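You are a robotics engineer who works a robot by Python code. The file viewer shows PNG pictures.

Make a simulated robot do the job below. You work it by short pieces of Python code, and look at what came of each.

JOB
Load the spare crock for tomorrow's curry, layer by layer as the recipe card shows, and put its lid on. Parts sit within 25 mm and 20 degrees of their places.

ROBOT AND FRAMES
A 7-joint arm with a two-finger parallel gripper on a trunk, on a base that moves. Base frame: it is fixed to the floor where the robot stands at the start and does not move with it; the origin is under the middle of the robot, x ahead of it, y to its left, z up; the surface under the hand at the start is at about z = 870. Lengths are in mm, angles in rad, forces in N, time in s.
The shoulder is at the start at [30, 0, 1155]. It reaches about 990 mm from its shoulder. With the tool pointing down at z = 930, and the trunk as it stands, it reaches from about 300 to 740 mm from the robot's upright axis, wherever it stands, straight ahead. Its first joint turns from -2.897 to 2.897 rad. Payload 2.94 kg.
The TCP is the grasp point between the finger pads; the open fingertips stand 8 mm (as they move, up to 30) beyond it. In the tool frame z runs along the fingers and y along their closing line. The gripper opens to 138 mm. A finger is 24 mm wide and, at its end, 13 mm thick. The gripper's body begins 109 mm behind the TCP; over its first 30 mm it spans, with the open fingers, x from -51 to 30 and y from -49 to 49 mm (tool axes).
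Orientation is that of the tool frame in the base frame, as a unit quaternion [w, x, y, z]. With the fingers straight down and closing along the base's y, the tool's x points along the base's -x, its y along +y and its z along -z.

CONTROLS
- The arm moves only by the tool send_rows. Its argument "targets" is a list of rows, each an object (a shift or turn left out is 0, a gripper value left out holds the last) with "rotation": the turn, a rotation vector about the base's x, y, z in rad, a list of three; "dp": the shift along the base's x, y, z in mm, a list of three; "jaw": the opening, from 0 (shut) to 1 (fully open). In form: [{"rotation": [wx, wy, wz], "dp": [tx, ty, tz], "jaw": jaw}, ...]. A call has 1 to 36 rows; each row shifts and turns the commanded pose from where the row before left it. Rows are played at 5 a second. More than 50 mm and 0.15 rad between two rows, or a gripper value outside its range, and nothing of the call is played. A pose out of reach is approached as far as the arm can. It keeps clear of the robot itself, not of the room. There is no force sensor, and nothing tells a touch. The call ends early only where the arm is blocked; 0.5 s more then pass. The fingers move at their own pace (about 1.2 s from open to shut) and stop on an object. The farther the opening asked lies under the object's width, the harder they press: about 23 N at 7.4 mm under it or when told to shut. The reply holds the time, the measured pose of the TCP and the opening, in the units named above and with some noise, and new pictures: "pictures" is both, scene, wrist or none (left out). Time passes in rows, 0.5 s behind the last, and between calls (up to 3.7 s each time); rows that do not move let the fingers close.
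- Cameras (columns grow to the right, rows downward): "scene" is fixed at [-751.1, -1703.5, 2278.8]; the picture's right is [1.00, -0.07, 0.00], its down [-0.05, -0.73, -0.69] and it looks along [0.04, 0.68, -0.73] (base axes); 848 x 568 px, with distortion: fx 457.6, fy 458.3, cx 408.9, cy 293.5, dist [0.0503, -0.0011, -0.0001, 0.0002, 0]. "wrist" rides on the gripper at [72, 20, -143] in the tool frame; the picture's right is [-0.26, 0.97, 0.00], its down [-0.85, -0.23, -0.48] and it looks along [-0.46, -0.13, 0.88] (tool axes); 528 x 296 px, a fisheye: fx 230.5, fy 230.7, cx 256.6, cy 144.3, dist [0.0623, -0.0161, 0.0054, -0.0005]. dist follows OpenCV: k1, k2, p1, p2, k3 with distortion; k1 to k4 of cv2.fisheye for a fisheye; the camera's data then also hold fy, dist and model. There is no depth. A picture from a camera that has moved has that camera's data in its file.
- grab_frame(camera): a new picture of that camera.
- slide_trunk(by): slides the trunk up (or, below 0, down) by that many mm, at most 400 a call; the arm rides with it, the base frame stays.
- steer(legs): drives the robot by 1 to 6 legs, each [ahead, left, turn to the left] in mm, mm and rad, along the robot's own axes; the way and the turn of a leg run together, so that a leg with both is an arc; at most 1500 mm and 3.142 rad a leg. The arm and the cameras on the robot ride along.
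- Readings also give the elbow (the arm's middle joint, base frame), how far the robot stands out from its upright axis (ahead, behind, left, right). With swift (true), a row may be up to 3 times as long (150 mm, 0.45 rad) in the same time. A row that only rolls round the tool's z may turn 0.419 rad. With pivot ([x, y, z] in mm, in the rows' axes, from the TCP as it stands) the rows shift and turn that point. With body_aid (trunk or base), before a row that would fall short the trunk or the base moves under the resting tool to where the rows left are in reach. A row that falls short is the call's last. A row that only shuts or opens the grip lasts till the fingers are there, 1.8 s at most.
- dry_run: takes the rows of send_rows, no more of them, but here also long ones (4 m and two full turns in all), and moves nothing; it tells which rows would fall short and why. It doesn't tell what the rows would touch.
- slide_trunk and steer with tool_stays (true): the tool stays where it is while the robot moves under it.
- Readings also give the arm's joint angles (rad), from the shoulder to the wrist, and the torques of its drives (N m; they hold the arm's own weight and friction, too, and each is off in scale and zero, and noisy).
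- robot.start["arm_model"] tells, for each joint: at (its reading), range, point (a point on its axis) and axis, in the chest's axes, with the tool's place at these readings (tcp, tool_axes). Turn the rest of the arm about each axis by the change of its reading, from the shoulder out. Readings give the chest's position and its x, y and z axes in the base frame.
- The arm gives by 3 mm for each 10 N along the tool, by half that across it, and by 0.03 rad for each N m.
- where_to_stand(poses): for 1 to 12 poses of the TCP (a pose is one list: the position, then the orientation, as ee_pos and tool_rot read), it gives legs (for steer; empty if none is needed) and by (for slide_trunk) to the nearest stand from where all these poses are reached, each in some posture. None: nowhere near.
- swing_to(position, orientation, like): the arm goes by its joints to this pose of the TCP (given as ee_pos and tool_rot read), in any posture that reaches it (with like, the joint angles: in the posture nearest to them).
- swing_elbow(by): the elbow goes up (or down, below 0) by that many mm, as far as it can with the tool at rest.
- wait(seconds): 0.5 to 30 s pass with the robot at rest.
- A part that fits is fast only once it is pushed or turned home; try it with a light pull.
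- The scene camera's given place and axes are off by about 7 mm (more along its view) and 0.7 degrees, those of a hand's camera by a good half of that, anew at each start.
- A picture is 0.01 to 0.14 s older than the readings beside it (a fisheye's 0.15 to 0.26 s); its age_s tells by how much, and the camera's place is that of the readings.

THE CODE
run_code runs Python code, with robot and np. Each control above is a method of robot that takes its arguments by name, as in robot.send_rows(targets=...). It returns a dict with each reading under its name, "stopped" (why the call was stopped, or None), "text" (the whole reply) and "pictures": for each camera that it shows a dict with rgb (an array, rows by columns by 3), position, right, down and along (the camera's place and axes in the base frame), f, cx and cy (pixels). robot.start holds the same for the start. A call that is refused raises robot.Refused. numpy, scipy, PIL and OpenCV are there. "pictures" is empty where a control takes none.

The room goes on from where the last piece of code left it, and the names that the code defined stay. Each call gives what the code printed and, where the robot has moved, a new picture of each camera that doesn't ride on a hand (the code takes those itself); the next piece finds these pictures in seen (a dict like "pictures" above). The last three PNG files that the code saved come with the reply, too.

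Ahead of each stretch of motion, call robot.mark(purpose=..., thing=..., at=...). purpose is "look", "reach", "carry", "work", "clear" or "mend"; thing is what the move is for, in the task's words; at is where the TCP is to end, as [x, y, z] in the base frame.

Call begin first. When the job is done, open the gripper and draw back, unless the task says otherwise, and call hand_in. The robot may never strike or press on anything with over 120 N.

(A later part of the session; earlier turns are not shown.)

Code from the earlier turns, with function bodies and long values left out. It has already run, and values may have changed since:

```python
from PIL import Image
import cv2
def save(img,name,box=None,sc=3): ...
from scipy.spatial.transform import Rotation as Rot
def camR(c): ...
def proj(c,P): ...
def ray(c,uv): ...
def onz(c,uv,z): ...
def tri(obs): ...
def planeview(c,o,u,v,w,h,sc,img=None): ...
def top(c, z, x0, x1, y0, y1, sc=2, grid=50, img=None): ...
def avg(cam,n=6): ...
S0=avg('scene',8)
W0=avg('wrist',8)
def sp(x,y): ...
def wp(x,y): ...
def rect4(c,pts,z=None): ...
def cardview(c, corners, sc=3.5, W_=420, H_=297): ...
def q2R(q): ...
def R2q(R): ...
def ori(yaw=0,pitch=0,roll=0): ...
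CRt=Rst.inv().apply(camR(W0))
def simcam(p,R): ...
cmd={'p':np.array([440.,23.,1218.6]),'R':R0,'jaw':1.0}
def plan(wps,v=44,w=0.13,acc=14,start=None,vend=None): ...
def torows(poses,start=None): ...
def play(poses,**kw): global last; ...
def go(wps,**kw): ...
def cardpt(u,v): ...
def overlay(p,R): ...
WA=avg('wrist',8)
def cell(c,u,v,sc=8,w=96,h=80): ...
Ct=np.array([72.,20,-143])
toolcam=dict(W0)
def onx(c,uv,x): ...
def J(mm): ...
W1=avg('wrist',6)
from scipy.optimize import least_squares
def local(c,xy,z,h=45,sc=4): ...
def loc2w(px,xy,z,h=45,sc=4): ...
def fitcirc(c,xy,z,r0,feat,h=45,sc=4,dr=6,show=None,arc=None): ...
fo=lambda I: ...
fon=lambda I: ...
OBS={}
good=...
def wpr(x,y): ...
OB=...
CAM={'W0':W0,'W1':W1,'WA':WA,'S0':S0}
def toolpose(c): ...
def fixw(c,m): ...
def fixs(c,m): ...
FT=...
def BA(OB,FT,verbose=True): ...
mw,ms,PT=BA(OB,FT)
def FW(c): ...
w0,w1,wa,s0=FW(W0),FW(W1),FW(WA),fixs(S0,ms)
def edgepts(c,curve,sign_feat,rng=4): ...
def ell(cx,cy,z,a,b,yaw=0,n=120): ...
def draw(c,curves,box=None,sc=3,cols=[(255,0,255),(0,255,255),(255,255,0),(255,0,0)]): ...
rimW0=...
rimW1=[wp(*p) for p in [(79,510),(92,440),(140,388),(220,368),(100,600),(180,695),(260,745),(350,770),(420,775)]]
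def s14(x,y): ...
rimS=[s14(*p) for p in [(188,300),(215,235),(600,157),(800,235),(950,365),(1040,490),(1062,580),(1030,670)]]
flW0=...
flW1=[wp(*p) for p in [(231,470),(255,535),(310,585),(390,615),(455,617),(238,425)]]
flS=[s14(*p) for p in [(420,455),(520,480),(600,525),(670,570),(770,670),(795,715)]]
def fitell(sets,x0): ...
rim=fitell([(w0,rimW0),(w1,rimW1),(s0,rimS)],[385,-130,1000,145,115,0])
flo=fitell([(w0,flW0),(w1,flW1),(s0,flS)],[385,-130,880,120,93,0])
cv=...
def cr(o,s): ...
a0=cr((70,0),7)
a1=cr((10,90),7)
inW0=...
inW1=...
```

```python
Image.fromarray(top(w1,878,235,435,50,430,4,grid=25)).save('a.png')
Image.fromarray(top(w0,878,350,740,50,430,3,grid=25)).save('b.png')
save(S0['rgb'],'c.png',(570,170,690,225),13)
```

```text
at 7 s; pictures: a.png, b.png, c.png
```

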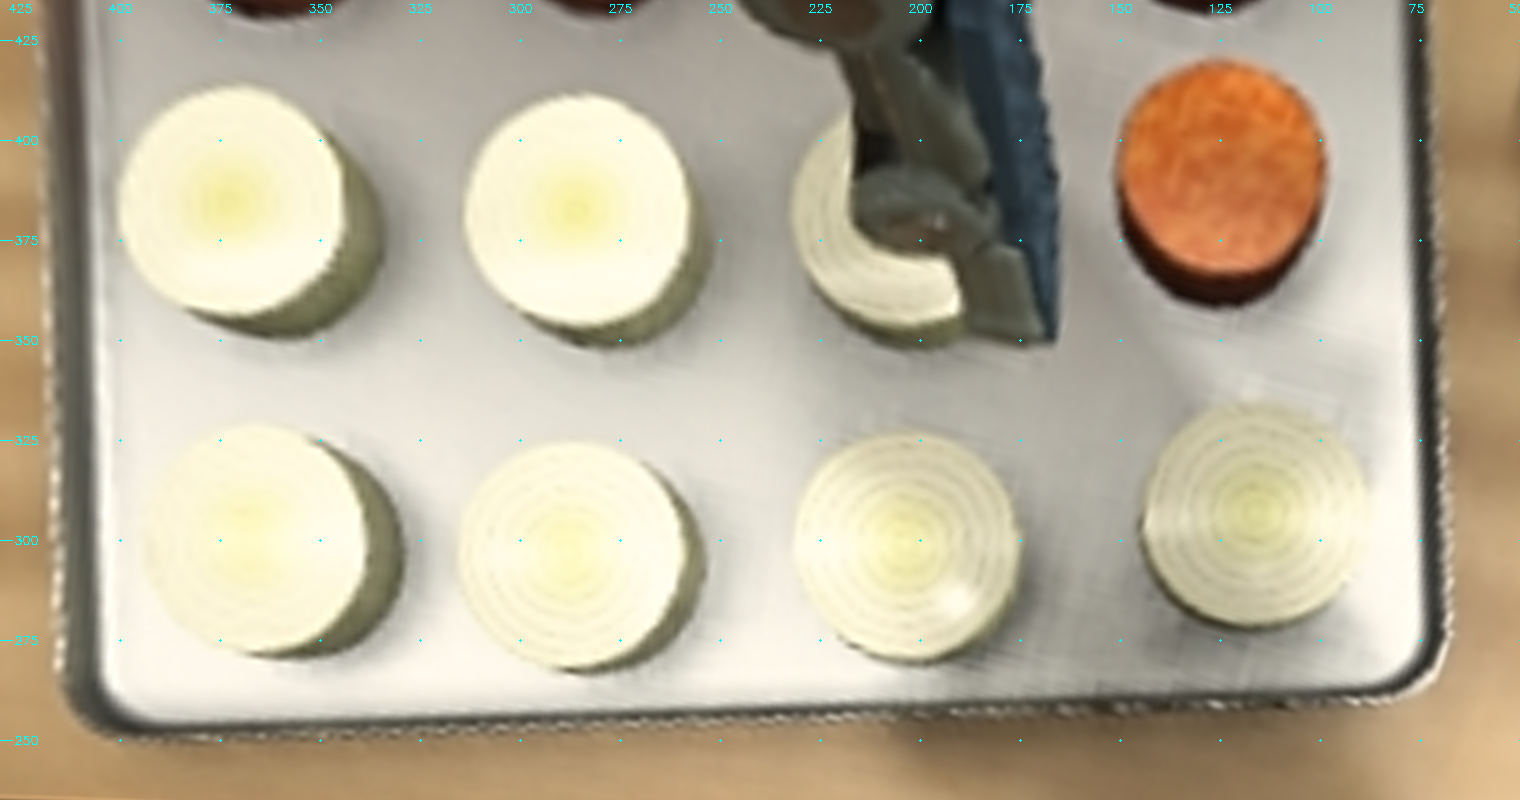

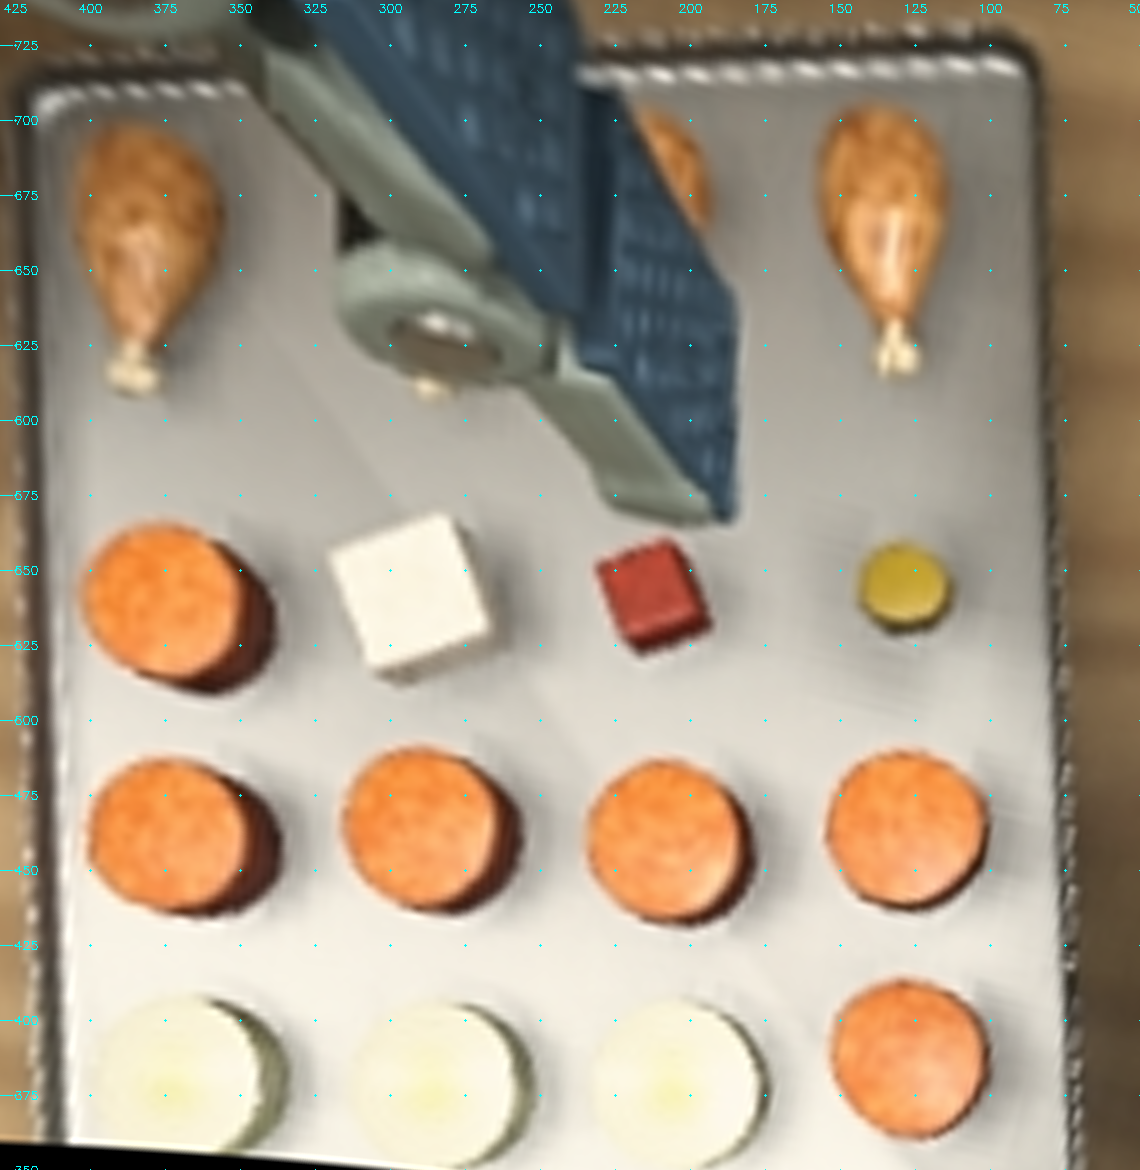

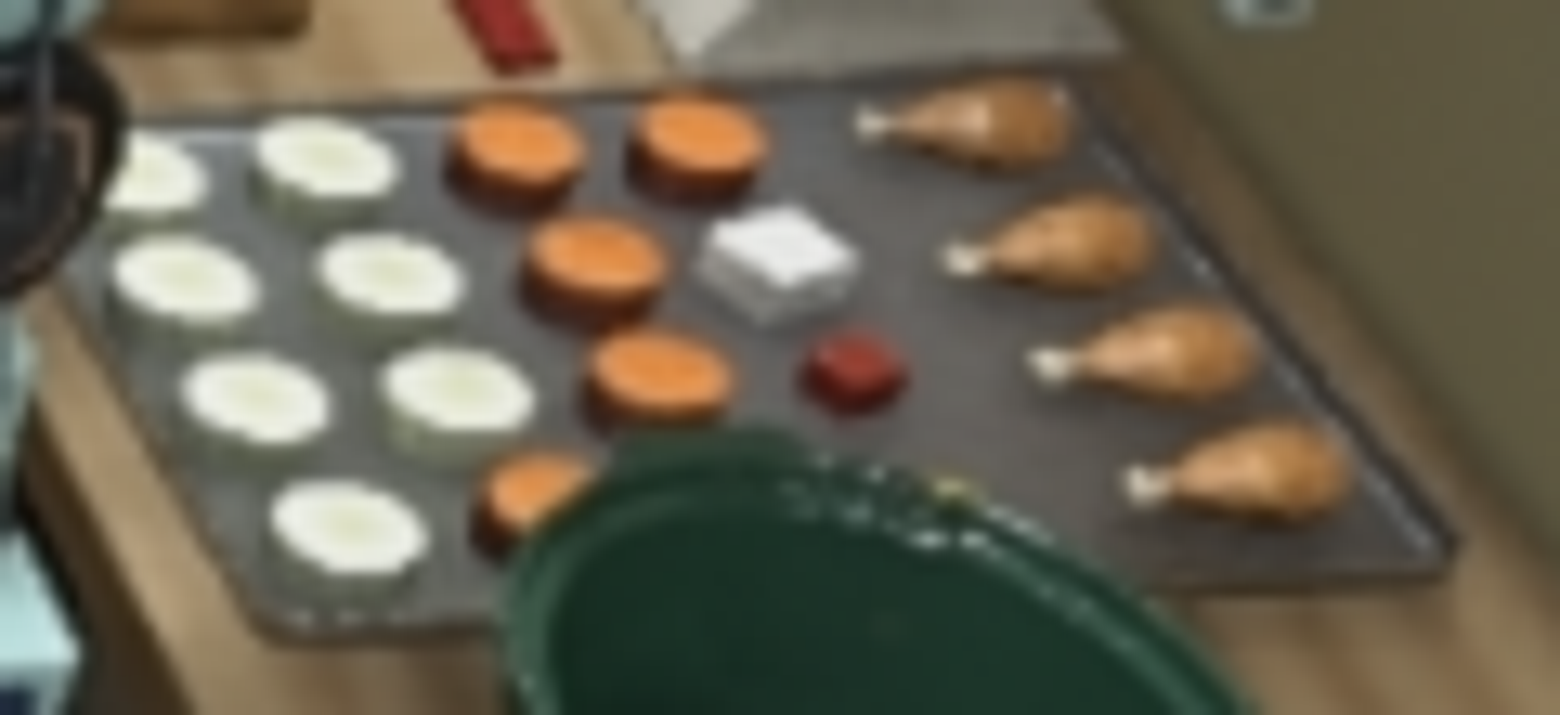

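```python
_plan=plan
def plan2(wps,**kw):
    # jaw changes as one step, when the leg that names it begins
    base=[{k:v for k,v in w_.items() if k!='jaw'} for w_ in wps]
    tagged=[];idx=0
    for i,w_ in enumerate(base): d=dict(w_);d['jaw']=float(i+1);tagged.append(d)
    st=dict(kw.pop('start',None) or cmd);j0=st['jaw'];st['jaw']=0.
    out=_plan(tagged,start=st,**kw);res=[]
    for p,R,t in out:
        j=j0
        for i,w_ in enumerate(wps):
            if 'jaw' in w_ and t>i+w_.get('jat',0)+1e-9: j=w_['jaw']
        res.append((p,R,j))
    return res
def go(wps,**kw): return play(plan2(wps,**kw))
def grip(mm,n=1): return play([(cmd['p'],cmd['R'],J(mm))]*n)
def ext(w): return 30-100*(1-np.cos(np.arcsin(-0.065+w/200)))
print([(w,round(ext(w),1)) for w in (25,40,55,69,138)])
o=PT['o0'];robot.mark(purpose='reach',thing='onion slice',at=[o[0],o[1],906])
go([dict(p=[o[0],o[1],945],R=ori(-45),jaw=J(63))])
W2=avg('wrist',5);w2=FW(W2)
save(W2['rgb'],'a.png',None,3)
sh=[]
for k in ['o0','o1','o2','o4','o5','p0','p1','p2']:
    p,r=fitcirc(w2,PT[k][:2],PT[k][2],27 if k[0]=='o' else 25,fon if k[0]=='o' else fo,show=sh);print(k,p.round(1),(p-PT[k]).round(1),round(r,1));OBS['W2',k]=proj(w2,p)
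Image.fromarray(np.vstack([np.hstack(sh[:4]),np.hstack(sh[4:])])).save('b.png')
```

```text
[(25, np.float64(29.8)), (40, np.float64(29.1)), (55, np.float64(27.8)), (69, np.float64(26.0)), (138, np.float64(8.1))]
t 9.4 pos [304.3, 116.6, 944.0] err [-0.2 -0.4 -1. ] rot err [ 0.  0. -0.] grip 63.0 q [-0.517, 0.176, -0.122, 2.45, 0.049, 0.518, 1.14] chest [-0.1, 0.2, 1155.0]
o0 [305.9 115.6 888.8] [ 1.3 -1.4  0. ] 27.7
o1 [297.5 200.4 888.9] [ 0.4 -1.1  0. ] 27.1
o2 [294.9 282.4 888.9] [0. 0. 0.] 14.0
o4 [378.  201.1 888.8] [ 1.  -1.4  0. ] 27.3
o5 [378.4 279.8 888.9] [ 1.1 -1.   0. ] 27.2
p0 [388.  124.4 892.1] [ 1.8 -0.9  0. ] 24.2
p1 [462.  125.5 892.2] [ 1.3 -0.9  0. ] 24.8
p2 [458.  203.4 892.1] [ 1.6 -0.5  0. ] 24.9
at 9 s; pictures: scene, a.png, b.png
```

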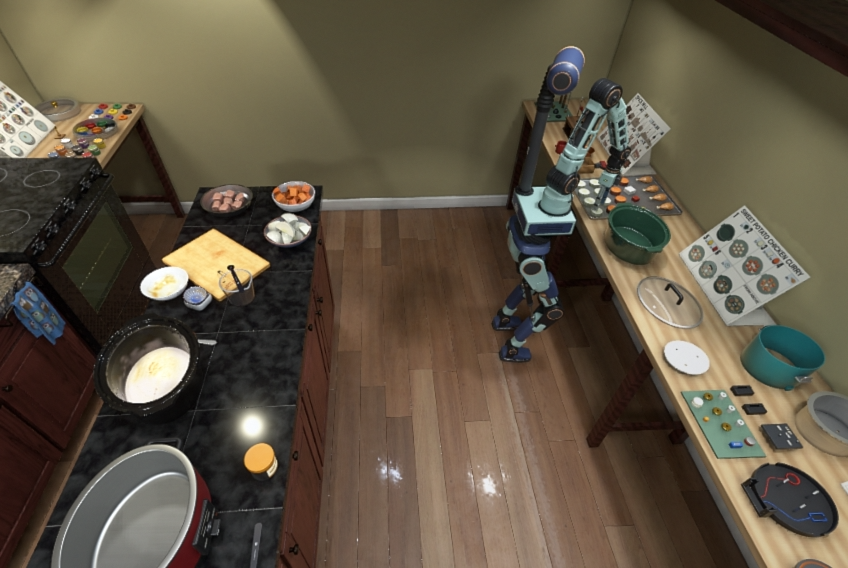

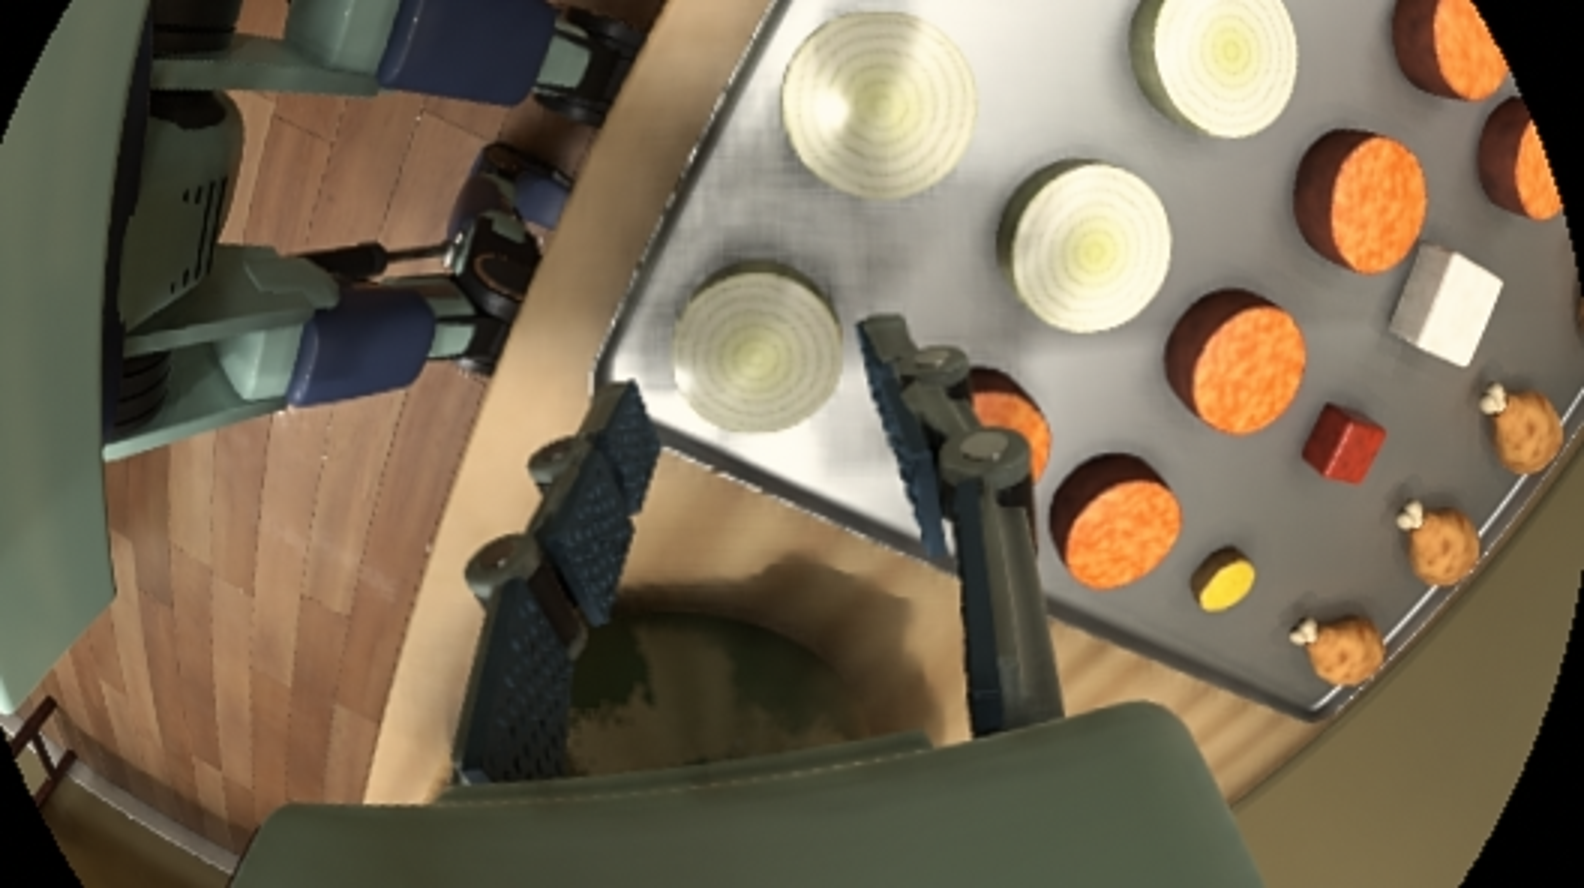

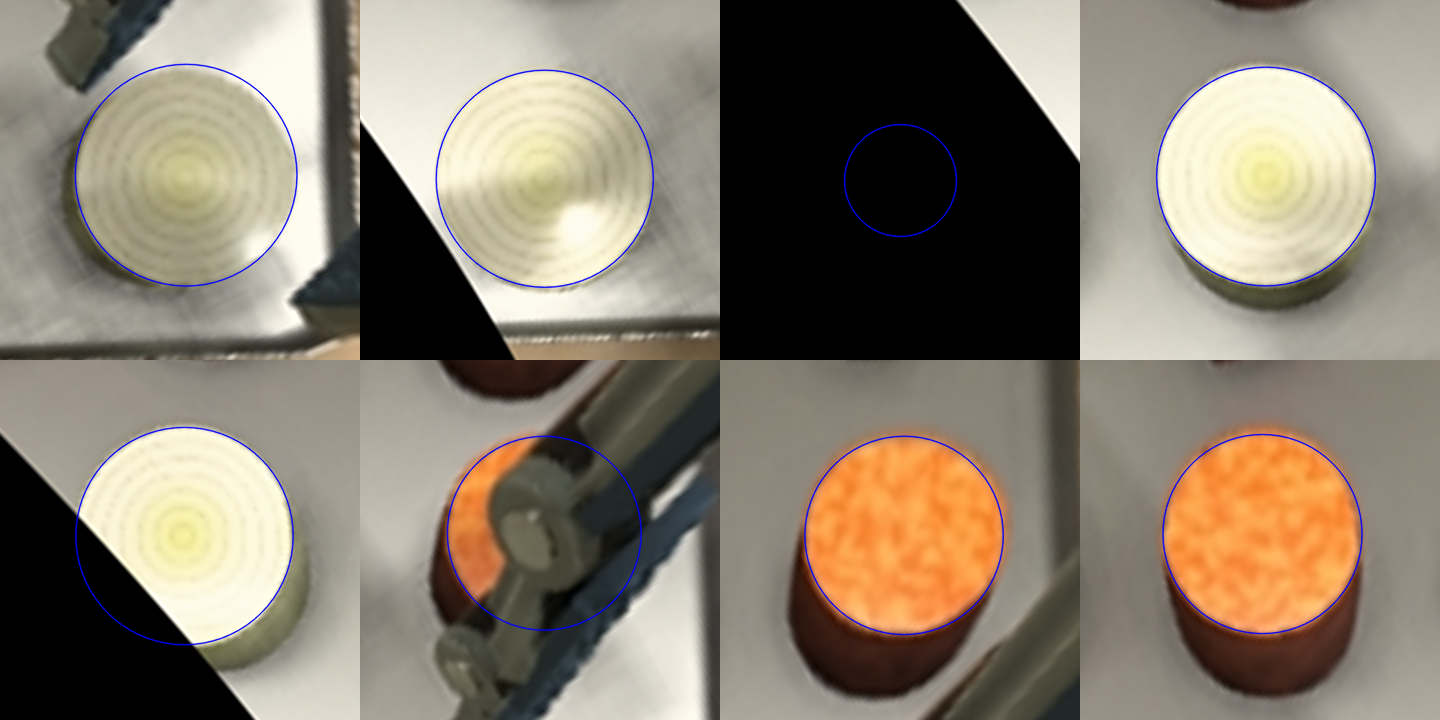

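```python
CAM['W2']=W2
OB+=[('W2',k,OBS['W2',k],.4) for k in ['o0','o1','o4','o5','p1','p2']]
p,r=fitcirc(w2,PT['p3'][:2],892,25,fo);OB.append(('W2','p3',proj(w2,p),.4))
p,r=fitcirc(w2,PT['y'][:2],881.5,14,fo);OB.append(('W2','y',proj(w2,p),.4))
mw,ms,PT=BA(OB,FT)
w0,w1,w2,wa,s0=FW(W0),FW(W1),FW(W2),FW(WA),fixs(S0,ms)
rim=fitell([(w0,rimW0),(w1,rimW1),(s0,rimS)],[385,-130,1000,145,115,0])
flo=fitell([(w0,flW0),(w1,flW1),(s0,flS)],[385,-130,880,120,93,0])
inn=fitell([(w0,inW0),(w1,inW1)],[380,-130,985,135,105,0])
o=PT['o0']
print(robot.dry_run(targets=torows(plan2([dict(p=[o[0],o[1],906]),dict(p=[o[0],o[1],1045],r=60),dict(p=[379,-130,1045],r=50),dict(p=[379,-130,912])])))['text'])
```

```text
mw [ 3.7   5.98 -3.59  0.2   0.01  0.03] [0.86 0.59 1.49 0.15 0.17 0.14] ms [ 0.12  2.08  0.69 -0.15 -0.45  0.33] e [890.  893.   11.5   0. ] [2.1 2.  0.3 0.5] ext {68.9: np.float64(27.5), 138.1: np.float64(8.4)} rms 0.4832153190302395
{'c2': [565.3, 449.1, 873.2], 'cA': [599.0, -561.2, 928.8], 'cbl': [579.3, -201.1, 870.6], 'cbr': [565.9, -619.0, 874.5], 'ctl': [721.2, -206.5, 1134.8], 'ctr': [715.7, -621.3, 1131.3], 'o0': [305.1, 116.5, 890.0], 'o1': [297.1, 200.7, 890.0], 'o2': [295.1, 281.4, 890.0], 'o3': [298.4, 357.1, 890.0], 'o4': [376.9, 201.5, 889.9], 'o5': [377.3, 279.6, 890.0], 'o6': [379.4, 363.1, 889.9], 'p0': [386.3, 124.9, 893.0], 'p1': [460.8, 126.0, 893.0], 'p2': [456.5, 203.6, 893.0], 'p3': [461.1, 282.5, 893.0], 'p4': [458.5, 363.7, 893.1], 'p5': [534.0, 365.1, 893.1], 'rb1': [501.9, 467.6, 874.6], 'rb2': [501.0, 582.2, 877.8], 'wh': [535.8, 285.7, 892.7], 'y': [543.4, 128.0, 882.7]}
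[ 377.7 -129.9  985.4  158.4  124.2    1.9] 1.23
[ 379.2 -127.7  877.4  121.7   97.    -3.8] 1.65
[ 378.5 -131.9  976.9  136.9  106.4    1.1] 1.3
every row is in reach
at 9 s; pictures: scene
```

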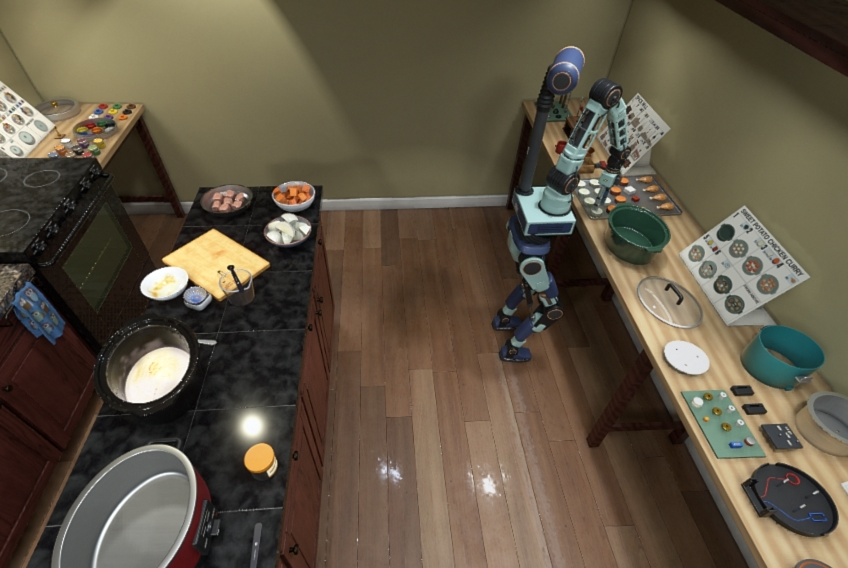

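```python
o=PT['o0']
go([dict(p=[o[0]+.5,o[1],907],v=20)])
grip(48)
W3=avg('wrist',3);w3=FW(W3)
save(W3['rgb'],'a.png',(130,40,400,270),5)
p,r=fitcirc(w3,o[:2],890,27,fon);print(p,r,last['joint torques'])
```

```text
t 10.5 pos [305.7, 117.7, 906.7] err [ 0.1  1.2 -0.3] rot err [0.1 0.2 0.2] grip 62.6 q [-0.545, 0.297, -0.155, 2.463, 0.126, 0.393, 1.063] chest [0.0, 0.3, 1155.3]
t 11.3 pos [305.6, 117.7, 907.0] err [0.  1.2 0. ] rot err [0.1 0.2 0.2] grip 55.2 q [-0.545, 0.295, -0.155, 2.463, 0.126, 0.391, 1.063] chest [0.0, 0.2, 1155.3]
[306.63607042 116.13260551 890.        ] 27.755974315085826 [-0.54, -10.71, -0.06, -4.16, 0.04, 0.15, -0.01]
at 11 s; pictures: scene, a.png
```

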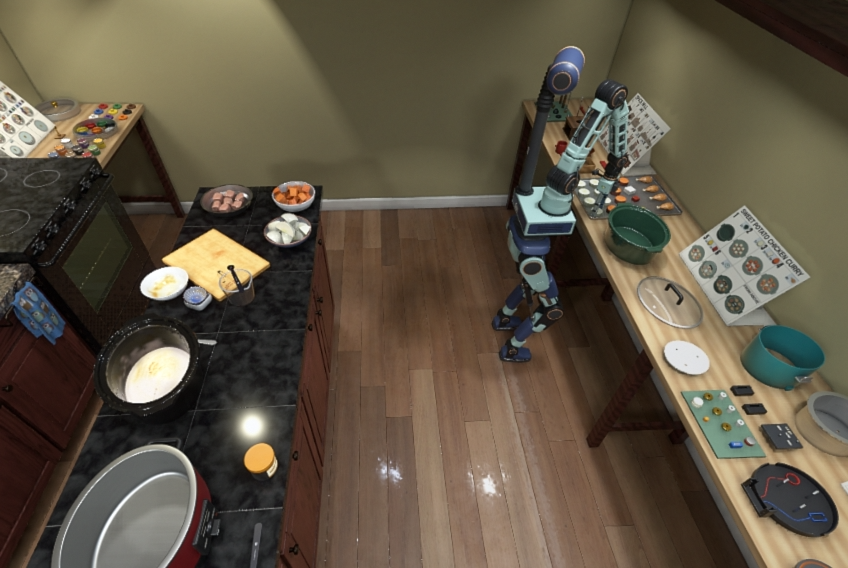

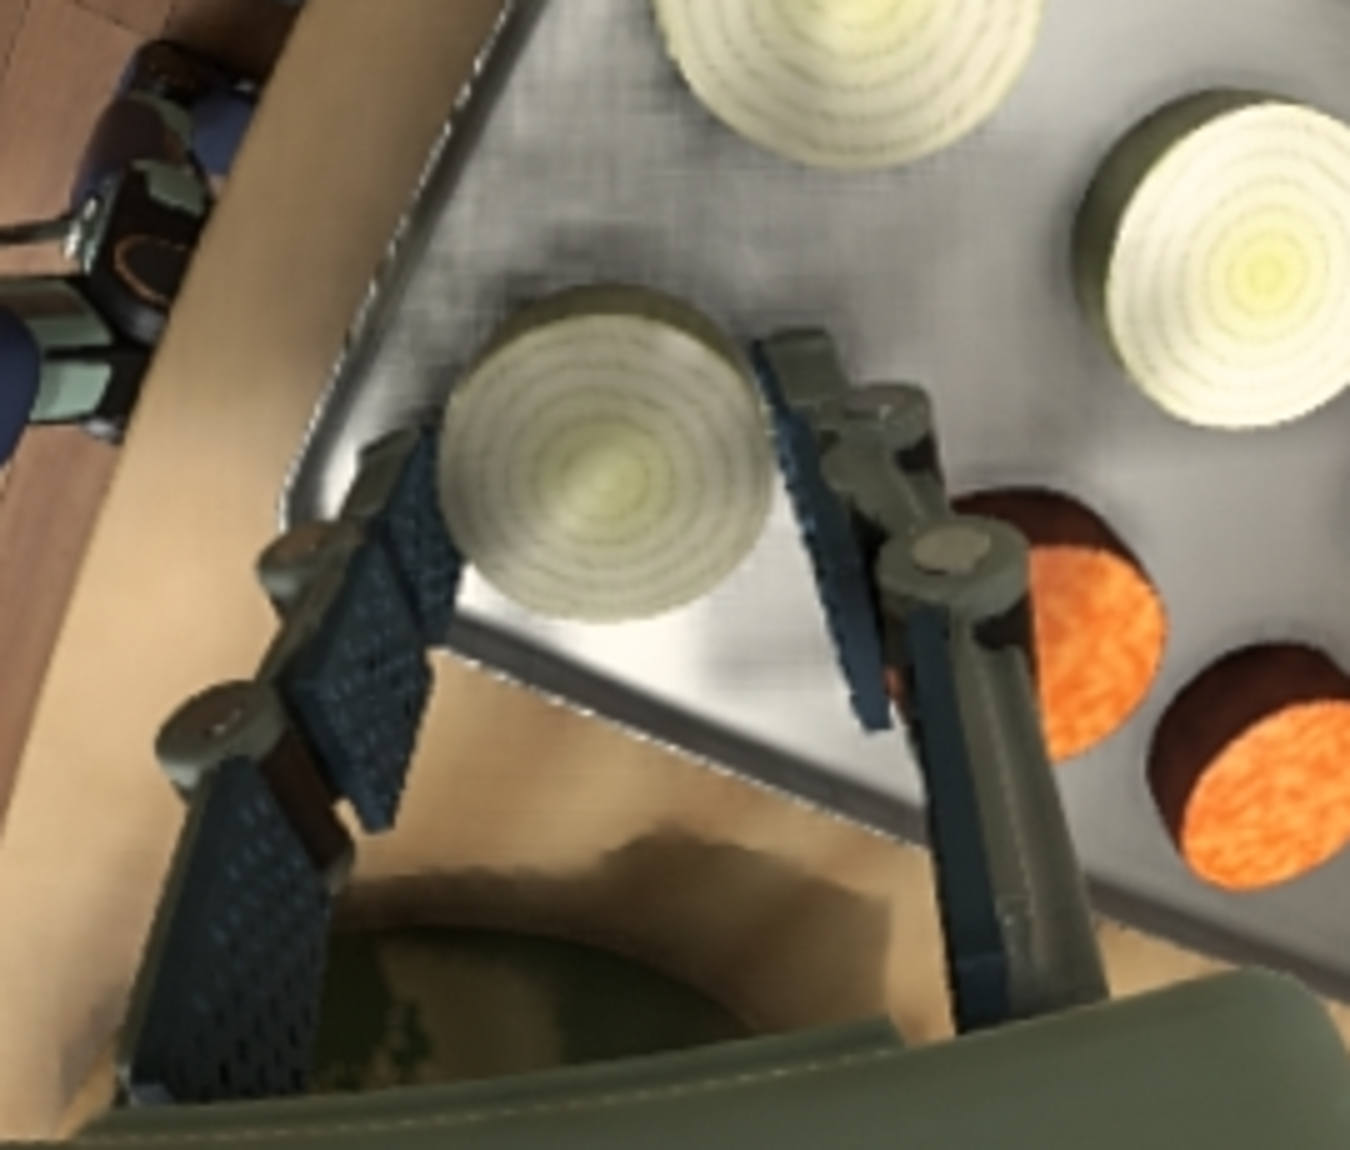

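```python
robot.mark(purpose='carry',thing='onion slice',at=[379,-130,911])
p=cmd['p']
go([dict(p=[p[0],p[1],960],r=25),dict(p=[p[0]+5,p[1]-15,1055],r=55),dict(p=[376,-120,1055],R=ori(-65),r=55),dict(p=[379,-130,985],R=ori(-68))])
W4=avg('wrist',5);w4=FW(W4)
Image.fromarray(draw(w4,[ell(*inn),ell(*flo),ell(*rim)],None,3)).save('a.png')
```

```text
t 14.3 pos [379.4, -130.0, 984.5] err [ 0.4  0.  -0.5] rot err [ 0.1 -0.1  0.2] grip 55.2 q [-0.12, 0.267, -0.534, 2.189, 0.204, 0.735, 0.635] chest [0.1, 0.2, 1155.3]
at 14 s; pictures: scene, a.png
```

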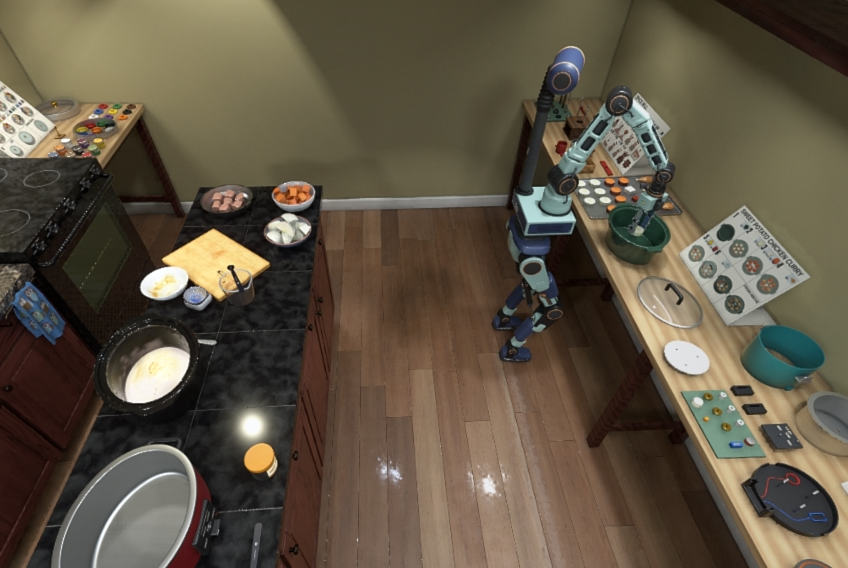

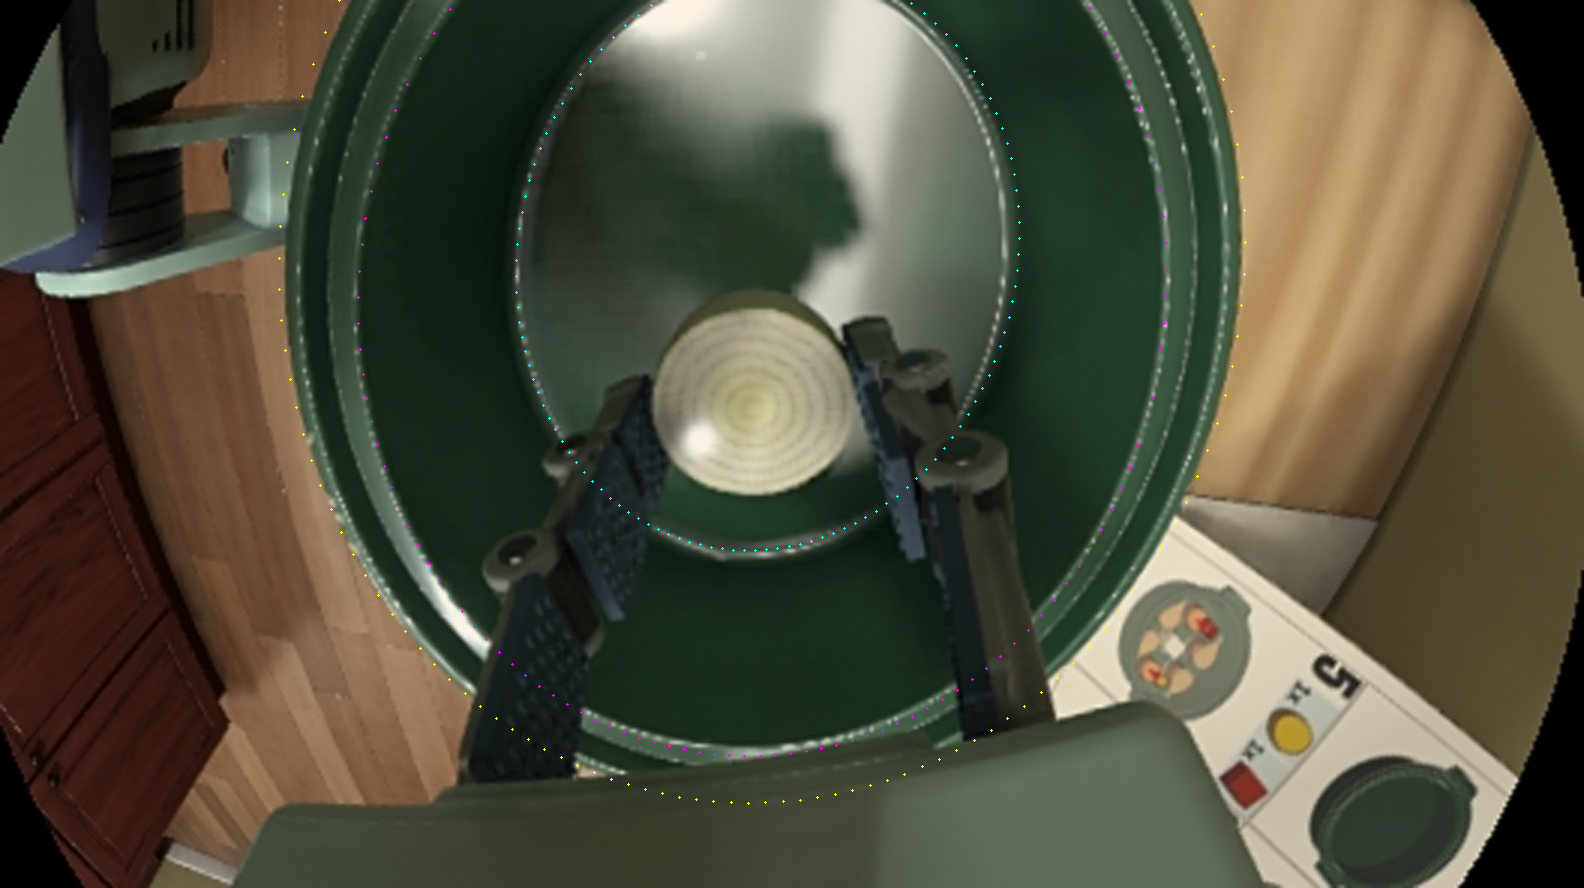

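```python
flW4=[wp(*p) for p in [(520,300),(522,200),(560,88),(630,22),(910,15),(975,108),(1005,230),(990,345),(960,415),(720,557),(800,550),(530,370)]]
flW0=[a0(*p) for p in [(425,380),(480,275),(600,165),(715,115),(850,100),(960,120),(1140,440),(1105,535),(1075,577),(975,653),(893,697),(790,724),(425,545),(470,620),(418,470)]]
flW1=[a1(*p) for p in [(535,645),(600,703),(700,762),(850,808),(940,816),(1020,805),(465,480),(467,380),(490,570)]]
flo=fitell([(w0,flW0),(w1,flW1),(w4,flW4)],[385,-130,880,120,93,0])
inW4=[wp(*p) for p in [(360,300),(365,200),(400,85),(440,15),(375,440),(420,550),(480,630),(740,746),(830,738),(1060,598),(1125,480),(1160,340),(1162,210),(1135,100),(1090,10)]]
inn=fitell([(w0,inW0),(w1,inW1),(w4,inW4)],[380,-130,985,135,105,0])
rimW4=[wp(*p) for p in [(287,270),(305,110),(345,10),(305,430),(380,590),(460,685),(1185,500),(1230,360),(1241,210),(1200,25),(1120,600)]]
rim=fitell([(w0,rimW0),(w1,rimW1),(w4,rimW4)],[385,-130,1000,145,115,0])
print(fitcirc(w4,[379,-130],890+77.5,27,fon))
```

```text
[ 3.778e+02 -1.292e+02  8.795e+02  1.231e+02  9.430e+01 -3.000e-01] 1.46
[ 378.3 -131.4  977.1  136.1  106.5    1.2] 1.42
[ 378.1 -131.2  984.1  159.5  124.3    2.2] 1.19
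(array([ 377.97867148, -131.27469897,  967.5       ]), np.float64(27.191648090242555))
at 14 s; pictures: none, as the robot has not moved
```

```python
CC=np.array([378.3,-130.5]);CY=1.3
def crock(a,b):
    y=np.radians(CY);return CC+np.array([b*np.cos(y)-a*np.sin(y),a*np.cos(y)+b*np.sin(y)])
robot.mark(purpose='carry',thing='onion slice',at=[379.4,-129.3,911.5])
go([dict(p=[379.4,-129.3,925],R=ori(-70)),dict(p=[379.4,-129.3,911.5],v=10)])
print(last['joint torques'])
Wa=avg('wrist',3)
robot.mark(purpose='clear',thing='onion slice',at=[379.4,-129.3,960])
grip(63)
Wb=avg('wrist',3)
for W_ in (Wa,Wb): print(fitcirc(FW(W_),CC,894.5,27,fon))
Image.fromarray(np.hstack([cv2.resize(W_['rgb'][60:200,190:320],None,fx=6,fy=6,interpolation=cv2.INTER_CUBIC) for W_ in (Wa,Wb)])).save('a.png')
```

```text
t 15.8 pos [377.7, -128.8, 912.3] err [-1.7  0.5  0.8] rot err [0.  0.  0.2] grip 55.2 q [-0.059, 0.44, -0.469, 2.236, 0.387, 0.539, 0.511] chest [0.0, 0.1, 1155.4]
[0.14, -12.39, -1.18, -4.82, 0.24, -0.02, -0.09]
t 16.4 pos [377.7, -128.7, 912.2] err [-1.7  0.6  0.7] rot err [ 0.  -0.2  0.2] grip 63.3 q [-0.058, 0.44, -0.468, 2.238, 0.387, 0.538, 0.511] chest [0.0, 0.2, 1155.4]
(array([ 378.4440114 , -129.22352734,  894.5       ]), np.float64(27.24066389053427))
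(array([ 378.30695992, -129.14784198,  894.5       ]), np.float64(27.14221968268164))
at 16 s; pictures: scene, a.png
```

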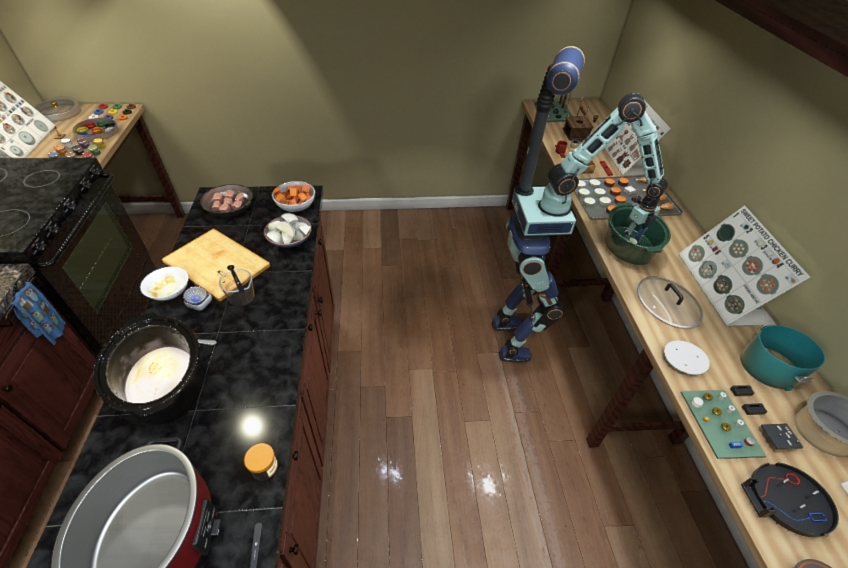

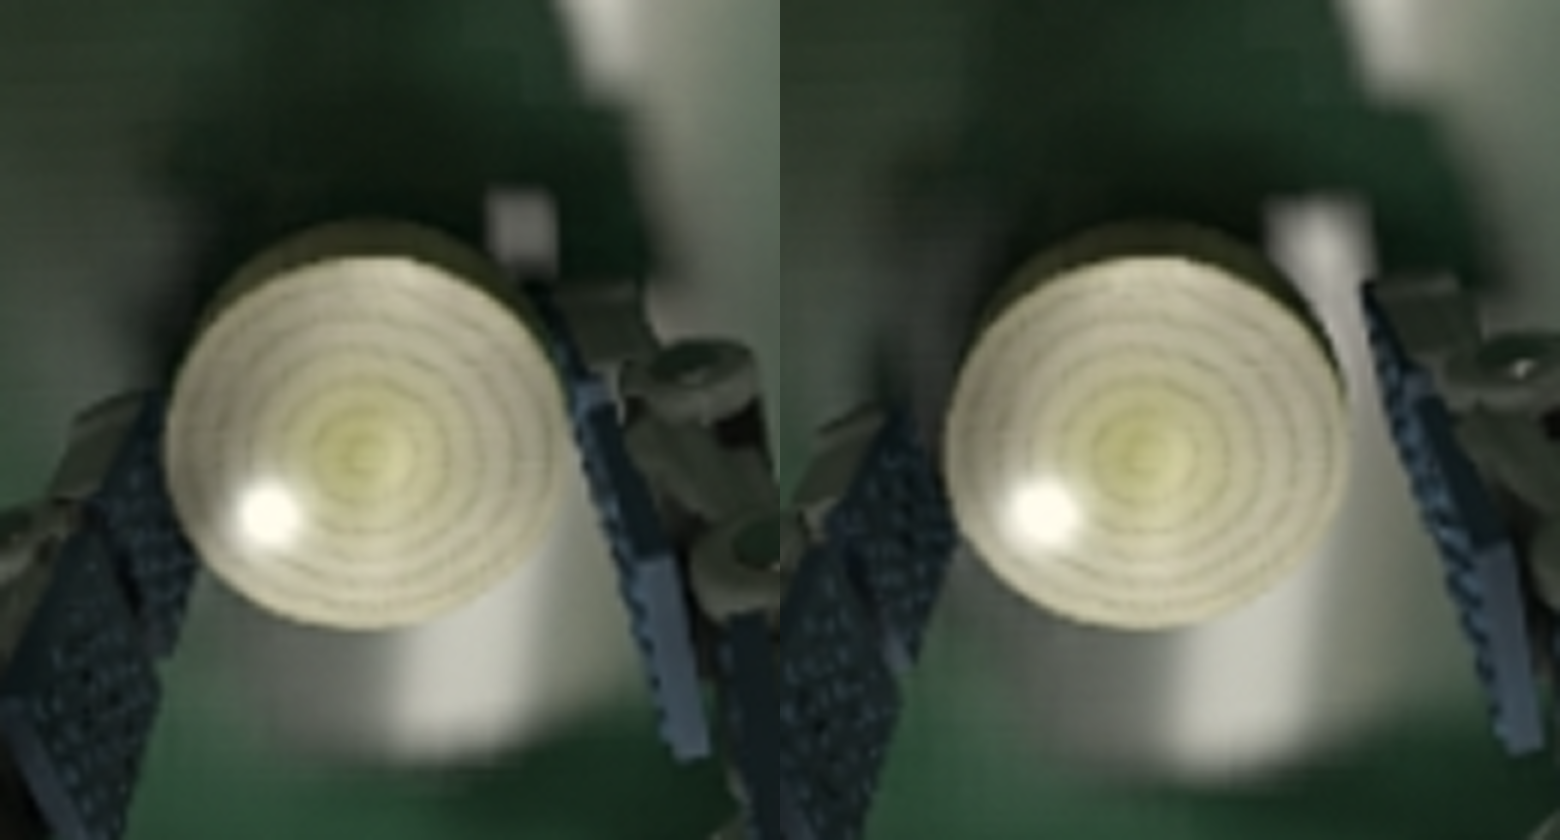

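```python
def handpts(w):
    pts=[];e=ext(w)+.7
    for s in (-1,1):
        for x in (-12,0,12):
            for z,t in [(e,13),(e-15,13),(e-33,13),(e-41,17),(e-60,15),(e-79,17),(e-100,17)]:
                for y in (w/2,w/2+t): pts.append([x*(1 if z>e-35 else 1.3),s*y,z])
    for x in (-51,0,30):
        for y in (-49,0,49): pts.append([x,y,-109])
    for x in (55,95):
        for y in (-5,45): pts.append([x,y,-122])
    return np.array(pts)
def crockclear(P):
    y=np.radians(CY);d=P[:,:2]-CC;b=d[:,0]*np.cos(y)+d[:,1]*np.sin(y);a=-d[:,0]*np.sin(y)+d[:,1]*np.cos(y);z=P[:,2]
    t=np.clip((z-880)/97,0,1);A=124+12*t;B=95.5+11*t
    def sd(A,B):
        k=np.hypot(a/A,b/B);g=np.hypot(a/A**2,b/B**2)/np.maximum(k,1e-6);return (k-1)/np.maximum(g,1e-6)
    h=np.maximum(-sd(A,B),np.minimum(sd(160,125),np.maximum(np.abs(a)-173,np.abs(b)-36)))
    v=z-988
    return np.where((h>0)&(v>0),np.hypot(h,v),np.maximum(h,v))
ITEMS={}  # name: (x,y,r,ztop)
for k in PT:
    if len(k)==2 and k[0] in 'op' and k!='o0': ITEMS[k]=(PT[k][0],PT[k][1],27.5 if k[0]=='o' else 25,PT[k][2])
ITEMS['o0']=(378.3,-129.2,27.5,895)
def check(pl,w=None,held=None,skip=()):
    best={}
    prev=(cmd['p'],cmd['R'])
    for p,R,j in pl:
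        for f in (.33,.66,1):
            q=prev[0]+(p-prev[0])*f;H=handpts(w or j*138)
            if held is not None: H=np.r_[H,held]
            P=q+R.apply(H)
            best['crock']=min(best.get('crock',1e9),crockclear(P).min())
            for k,(x,y,r,zt) in ITEMS.items():
                if k in skip: continue
                h=np.hypot(P[:,0]-x,P[:,1]-y)-r;v=P[:,2]-zt
                best[k]=min(best.get(k,1e9),np.where((h>0)&(v>0),np.hypot(h,v),np.maximum(h,v)).min())
        prev=(p,R)
    return {k:round(float(v),1) for k,v in best.items() if v<12 or k=='crock'}
def disc(r,z): t=np.linspace(0,6.283,16,endpoint=False);return np.c_[r*np.cos(t),r*np.sin(t),np.full(16,z)]
ZT=1052
def reachplan(xy,z,R,jaw,Rmid=None,zup=None):
    p=cmd['p'];xy=np.array(xy,float);u=(xy-p[:2]);u/=np.linalg.norm(u)
    inside=np.hypot(*(p[:2]-CC))<140
    room=max(25,min(70,(136-27-(p[1]-CC[1]))*0.8))
    w=[dict(p=[p[0],p[1],p[2]+(zup or 32)],r=14,v=30),dict(p=[p[0],p[1]+2,ZT-6],r=room,R=Rot.from_rotvec((R*cmd['R'].inv()).as_rotvec()*.15)*cmd['R'])]
    dy=xy[1]-60
    w+=[dict(p=[xy[0]-u[0]*min(dy*.5,110),xy[1]-u[1]*min(dy*.5,110),ZT-6],r=70,jaw=J(jaw),R=Rot.from_rotvec((R*cmd['R'].inv()).as_rotvec()*.8)*cmd['R']),dict(p=[xy[0],xy[1],z+48],R=R,r=22),dict(p=[xy[0],xy[1],z],v=20)]
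    return plan2(w)
def carryplan(xy,z,R,zin=34):
    p=cmd['p'];xy=np.array(xy,float);u=(xy-p[:2]);u/=np.linalg.norm(u)
    room=max(25,min(70,(136-30-(xy[1]-CC[1]))*0.8));dy=p[1]-75
    f=lambda t:Rot.from_rotvec((R*cmd['R'].inv()).as_rotvec()*t)*cmd['R']
    w=[dict(p=[p[0],p[1],p[2]+45],r=22,v=30),dict(p=[p[0]+u[0]*min(dy*.45,110),p[1]+u[1]*min(dy*.45,110),ZT],r=60,R=f(.25)),dict(p=[xy[0],xy[1],ZT],r=room,R=f(.95)),dict(p=[xy[0],xy[1],z+zin],R=R),dict(p=[xy[0],xy[1],z+8],v=22),dict(p=[xy[0],xy[1],z],v=9)]
    return plan2(w)
def pick(k,yaw,z,opn,shut,thing,xy=None,R=None):
    xy=np.array(PT[k][:2] if xy is None else xy)
    pl=reachplan(xy,z,R or ori(yaw),opn);c=check(pl);print('reach',len(pl),c)
    assert min(c.values())>1.0
    d=robot.dry_run(targets=torows(pl))['text'];assert 'every row' in d,d
    robot.mark(purpose='reach',thing=thing,at=[float(xy[0]),float(xy[1]),z])
    play(pl+[(pl[-1][0],pl[-1][1],pl[-1][2])]);r=grip(shut);return r['grip_width']
def place(k,xy,yaw,z,w,opn,thing,held,ztop,skip=(),R=None):
    pl=carryplan(xy,z,R or ori(yaw));c=check(pl,w,held,skip=(k,)+tuple(skip));c2=check(pl[-1:]*1,opn,None,skip=(k,)) if False else None;print('carry',len(pl),c)
    assert min(c.values())>1.0
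    d=robot.dry_run(targets=torows(pl))['text'];assert 'every row' in d,d
    robot.mark(purpose='carry',thing=thing,at=[float(xy[0]),float(xy[1]),z])
    play(pl)
    robot.mark(purpose='clear',thing=thing,at=[float(xy[0]),float(xy[1]),z])
    grip(opn);ITEMS[k]=(xy[0],xy[1],w/2,ztop)
def look(name='a.png',n=3):
    global WL
    WL=avg('wrist',n);save(WL['rgb'],name,None,2.5);return FW(WL)
g=pick('o4',-89,907,63,48,'onion slice')
c=look('a.png');print(fitcirc(c,PT['o4'][:2],890,27,fon))
assert 52<g<57
place('o4',crock(-81,0),-89,912,55,62,'onion slice',disc(27.5,33.5),895)
c=look('b.png');print(fitcirc(c,crock(-81,0),895,27,fon),crock(-81,0))
```

```text
reach 16 {'crock': 30.3, 'o1': 7.9, 'o4': 4.0, 'p2': 10.1, 'o0': 3.0}
t 20.0 pos [376.6, 202.0, 906.4] err [-0.3  0.5 -0.6] rot err [ 0.2 -0.2 -0. ] grip 63.3 q [-0.712, 0.473, -0.216, 2.142, 0.192, 0.543, 1.908] chest [0.1, 0.2, 1155.4]
t 20.7 pos [376.6, 202.1, 906.6] err [-0.3  0.6 -0.4] rot err [ 0.2 -0.2 -0. ] grip 55.3 q [-0.712, 0.473, -0.216, 2.142, 0.192, 0.543, 1.908] chest [0.0, 0.2, 1155.4]
(array([376.2258873 , 200.97751308, 890.        ]), np.float64(27.569959393517912))
carry 18 {'crock': 15.5, 'o1': 11.9}
t 24.8 pos [378.6, -211.4, 910.8] err [-1.5  0.1 -1.2] rot err [ 0.2 -0.2  0.1] grip 55.3 q [0.079, 0.529, -0.548, 2.114, 0.475, 0.618, 0.59] chest [0.0, 0.2, 1155.4]
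t 25.3 pos [378.6, -211.4, 910.7] err [-1.5  0.1 -1.3] rot err [ 0.2 -0.2  0.1] grip 62.4 q [0.079, 0.529, -0.548, 2.114, 0.475, 0.62, 0.592] chest [0.0, 0.2, 1155.4]
(array([ 378.56170135, -210.62409742,  895.        ]), np.float64(27.115678924557148)) [ 380.13767402 -211.47915136]
at 25 s; pictures: scene, a.png, b.png
```

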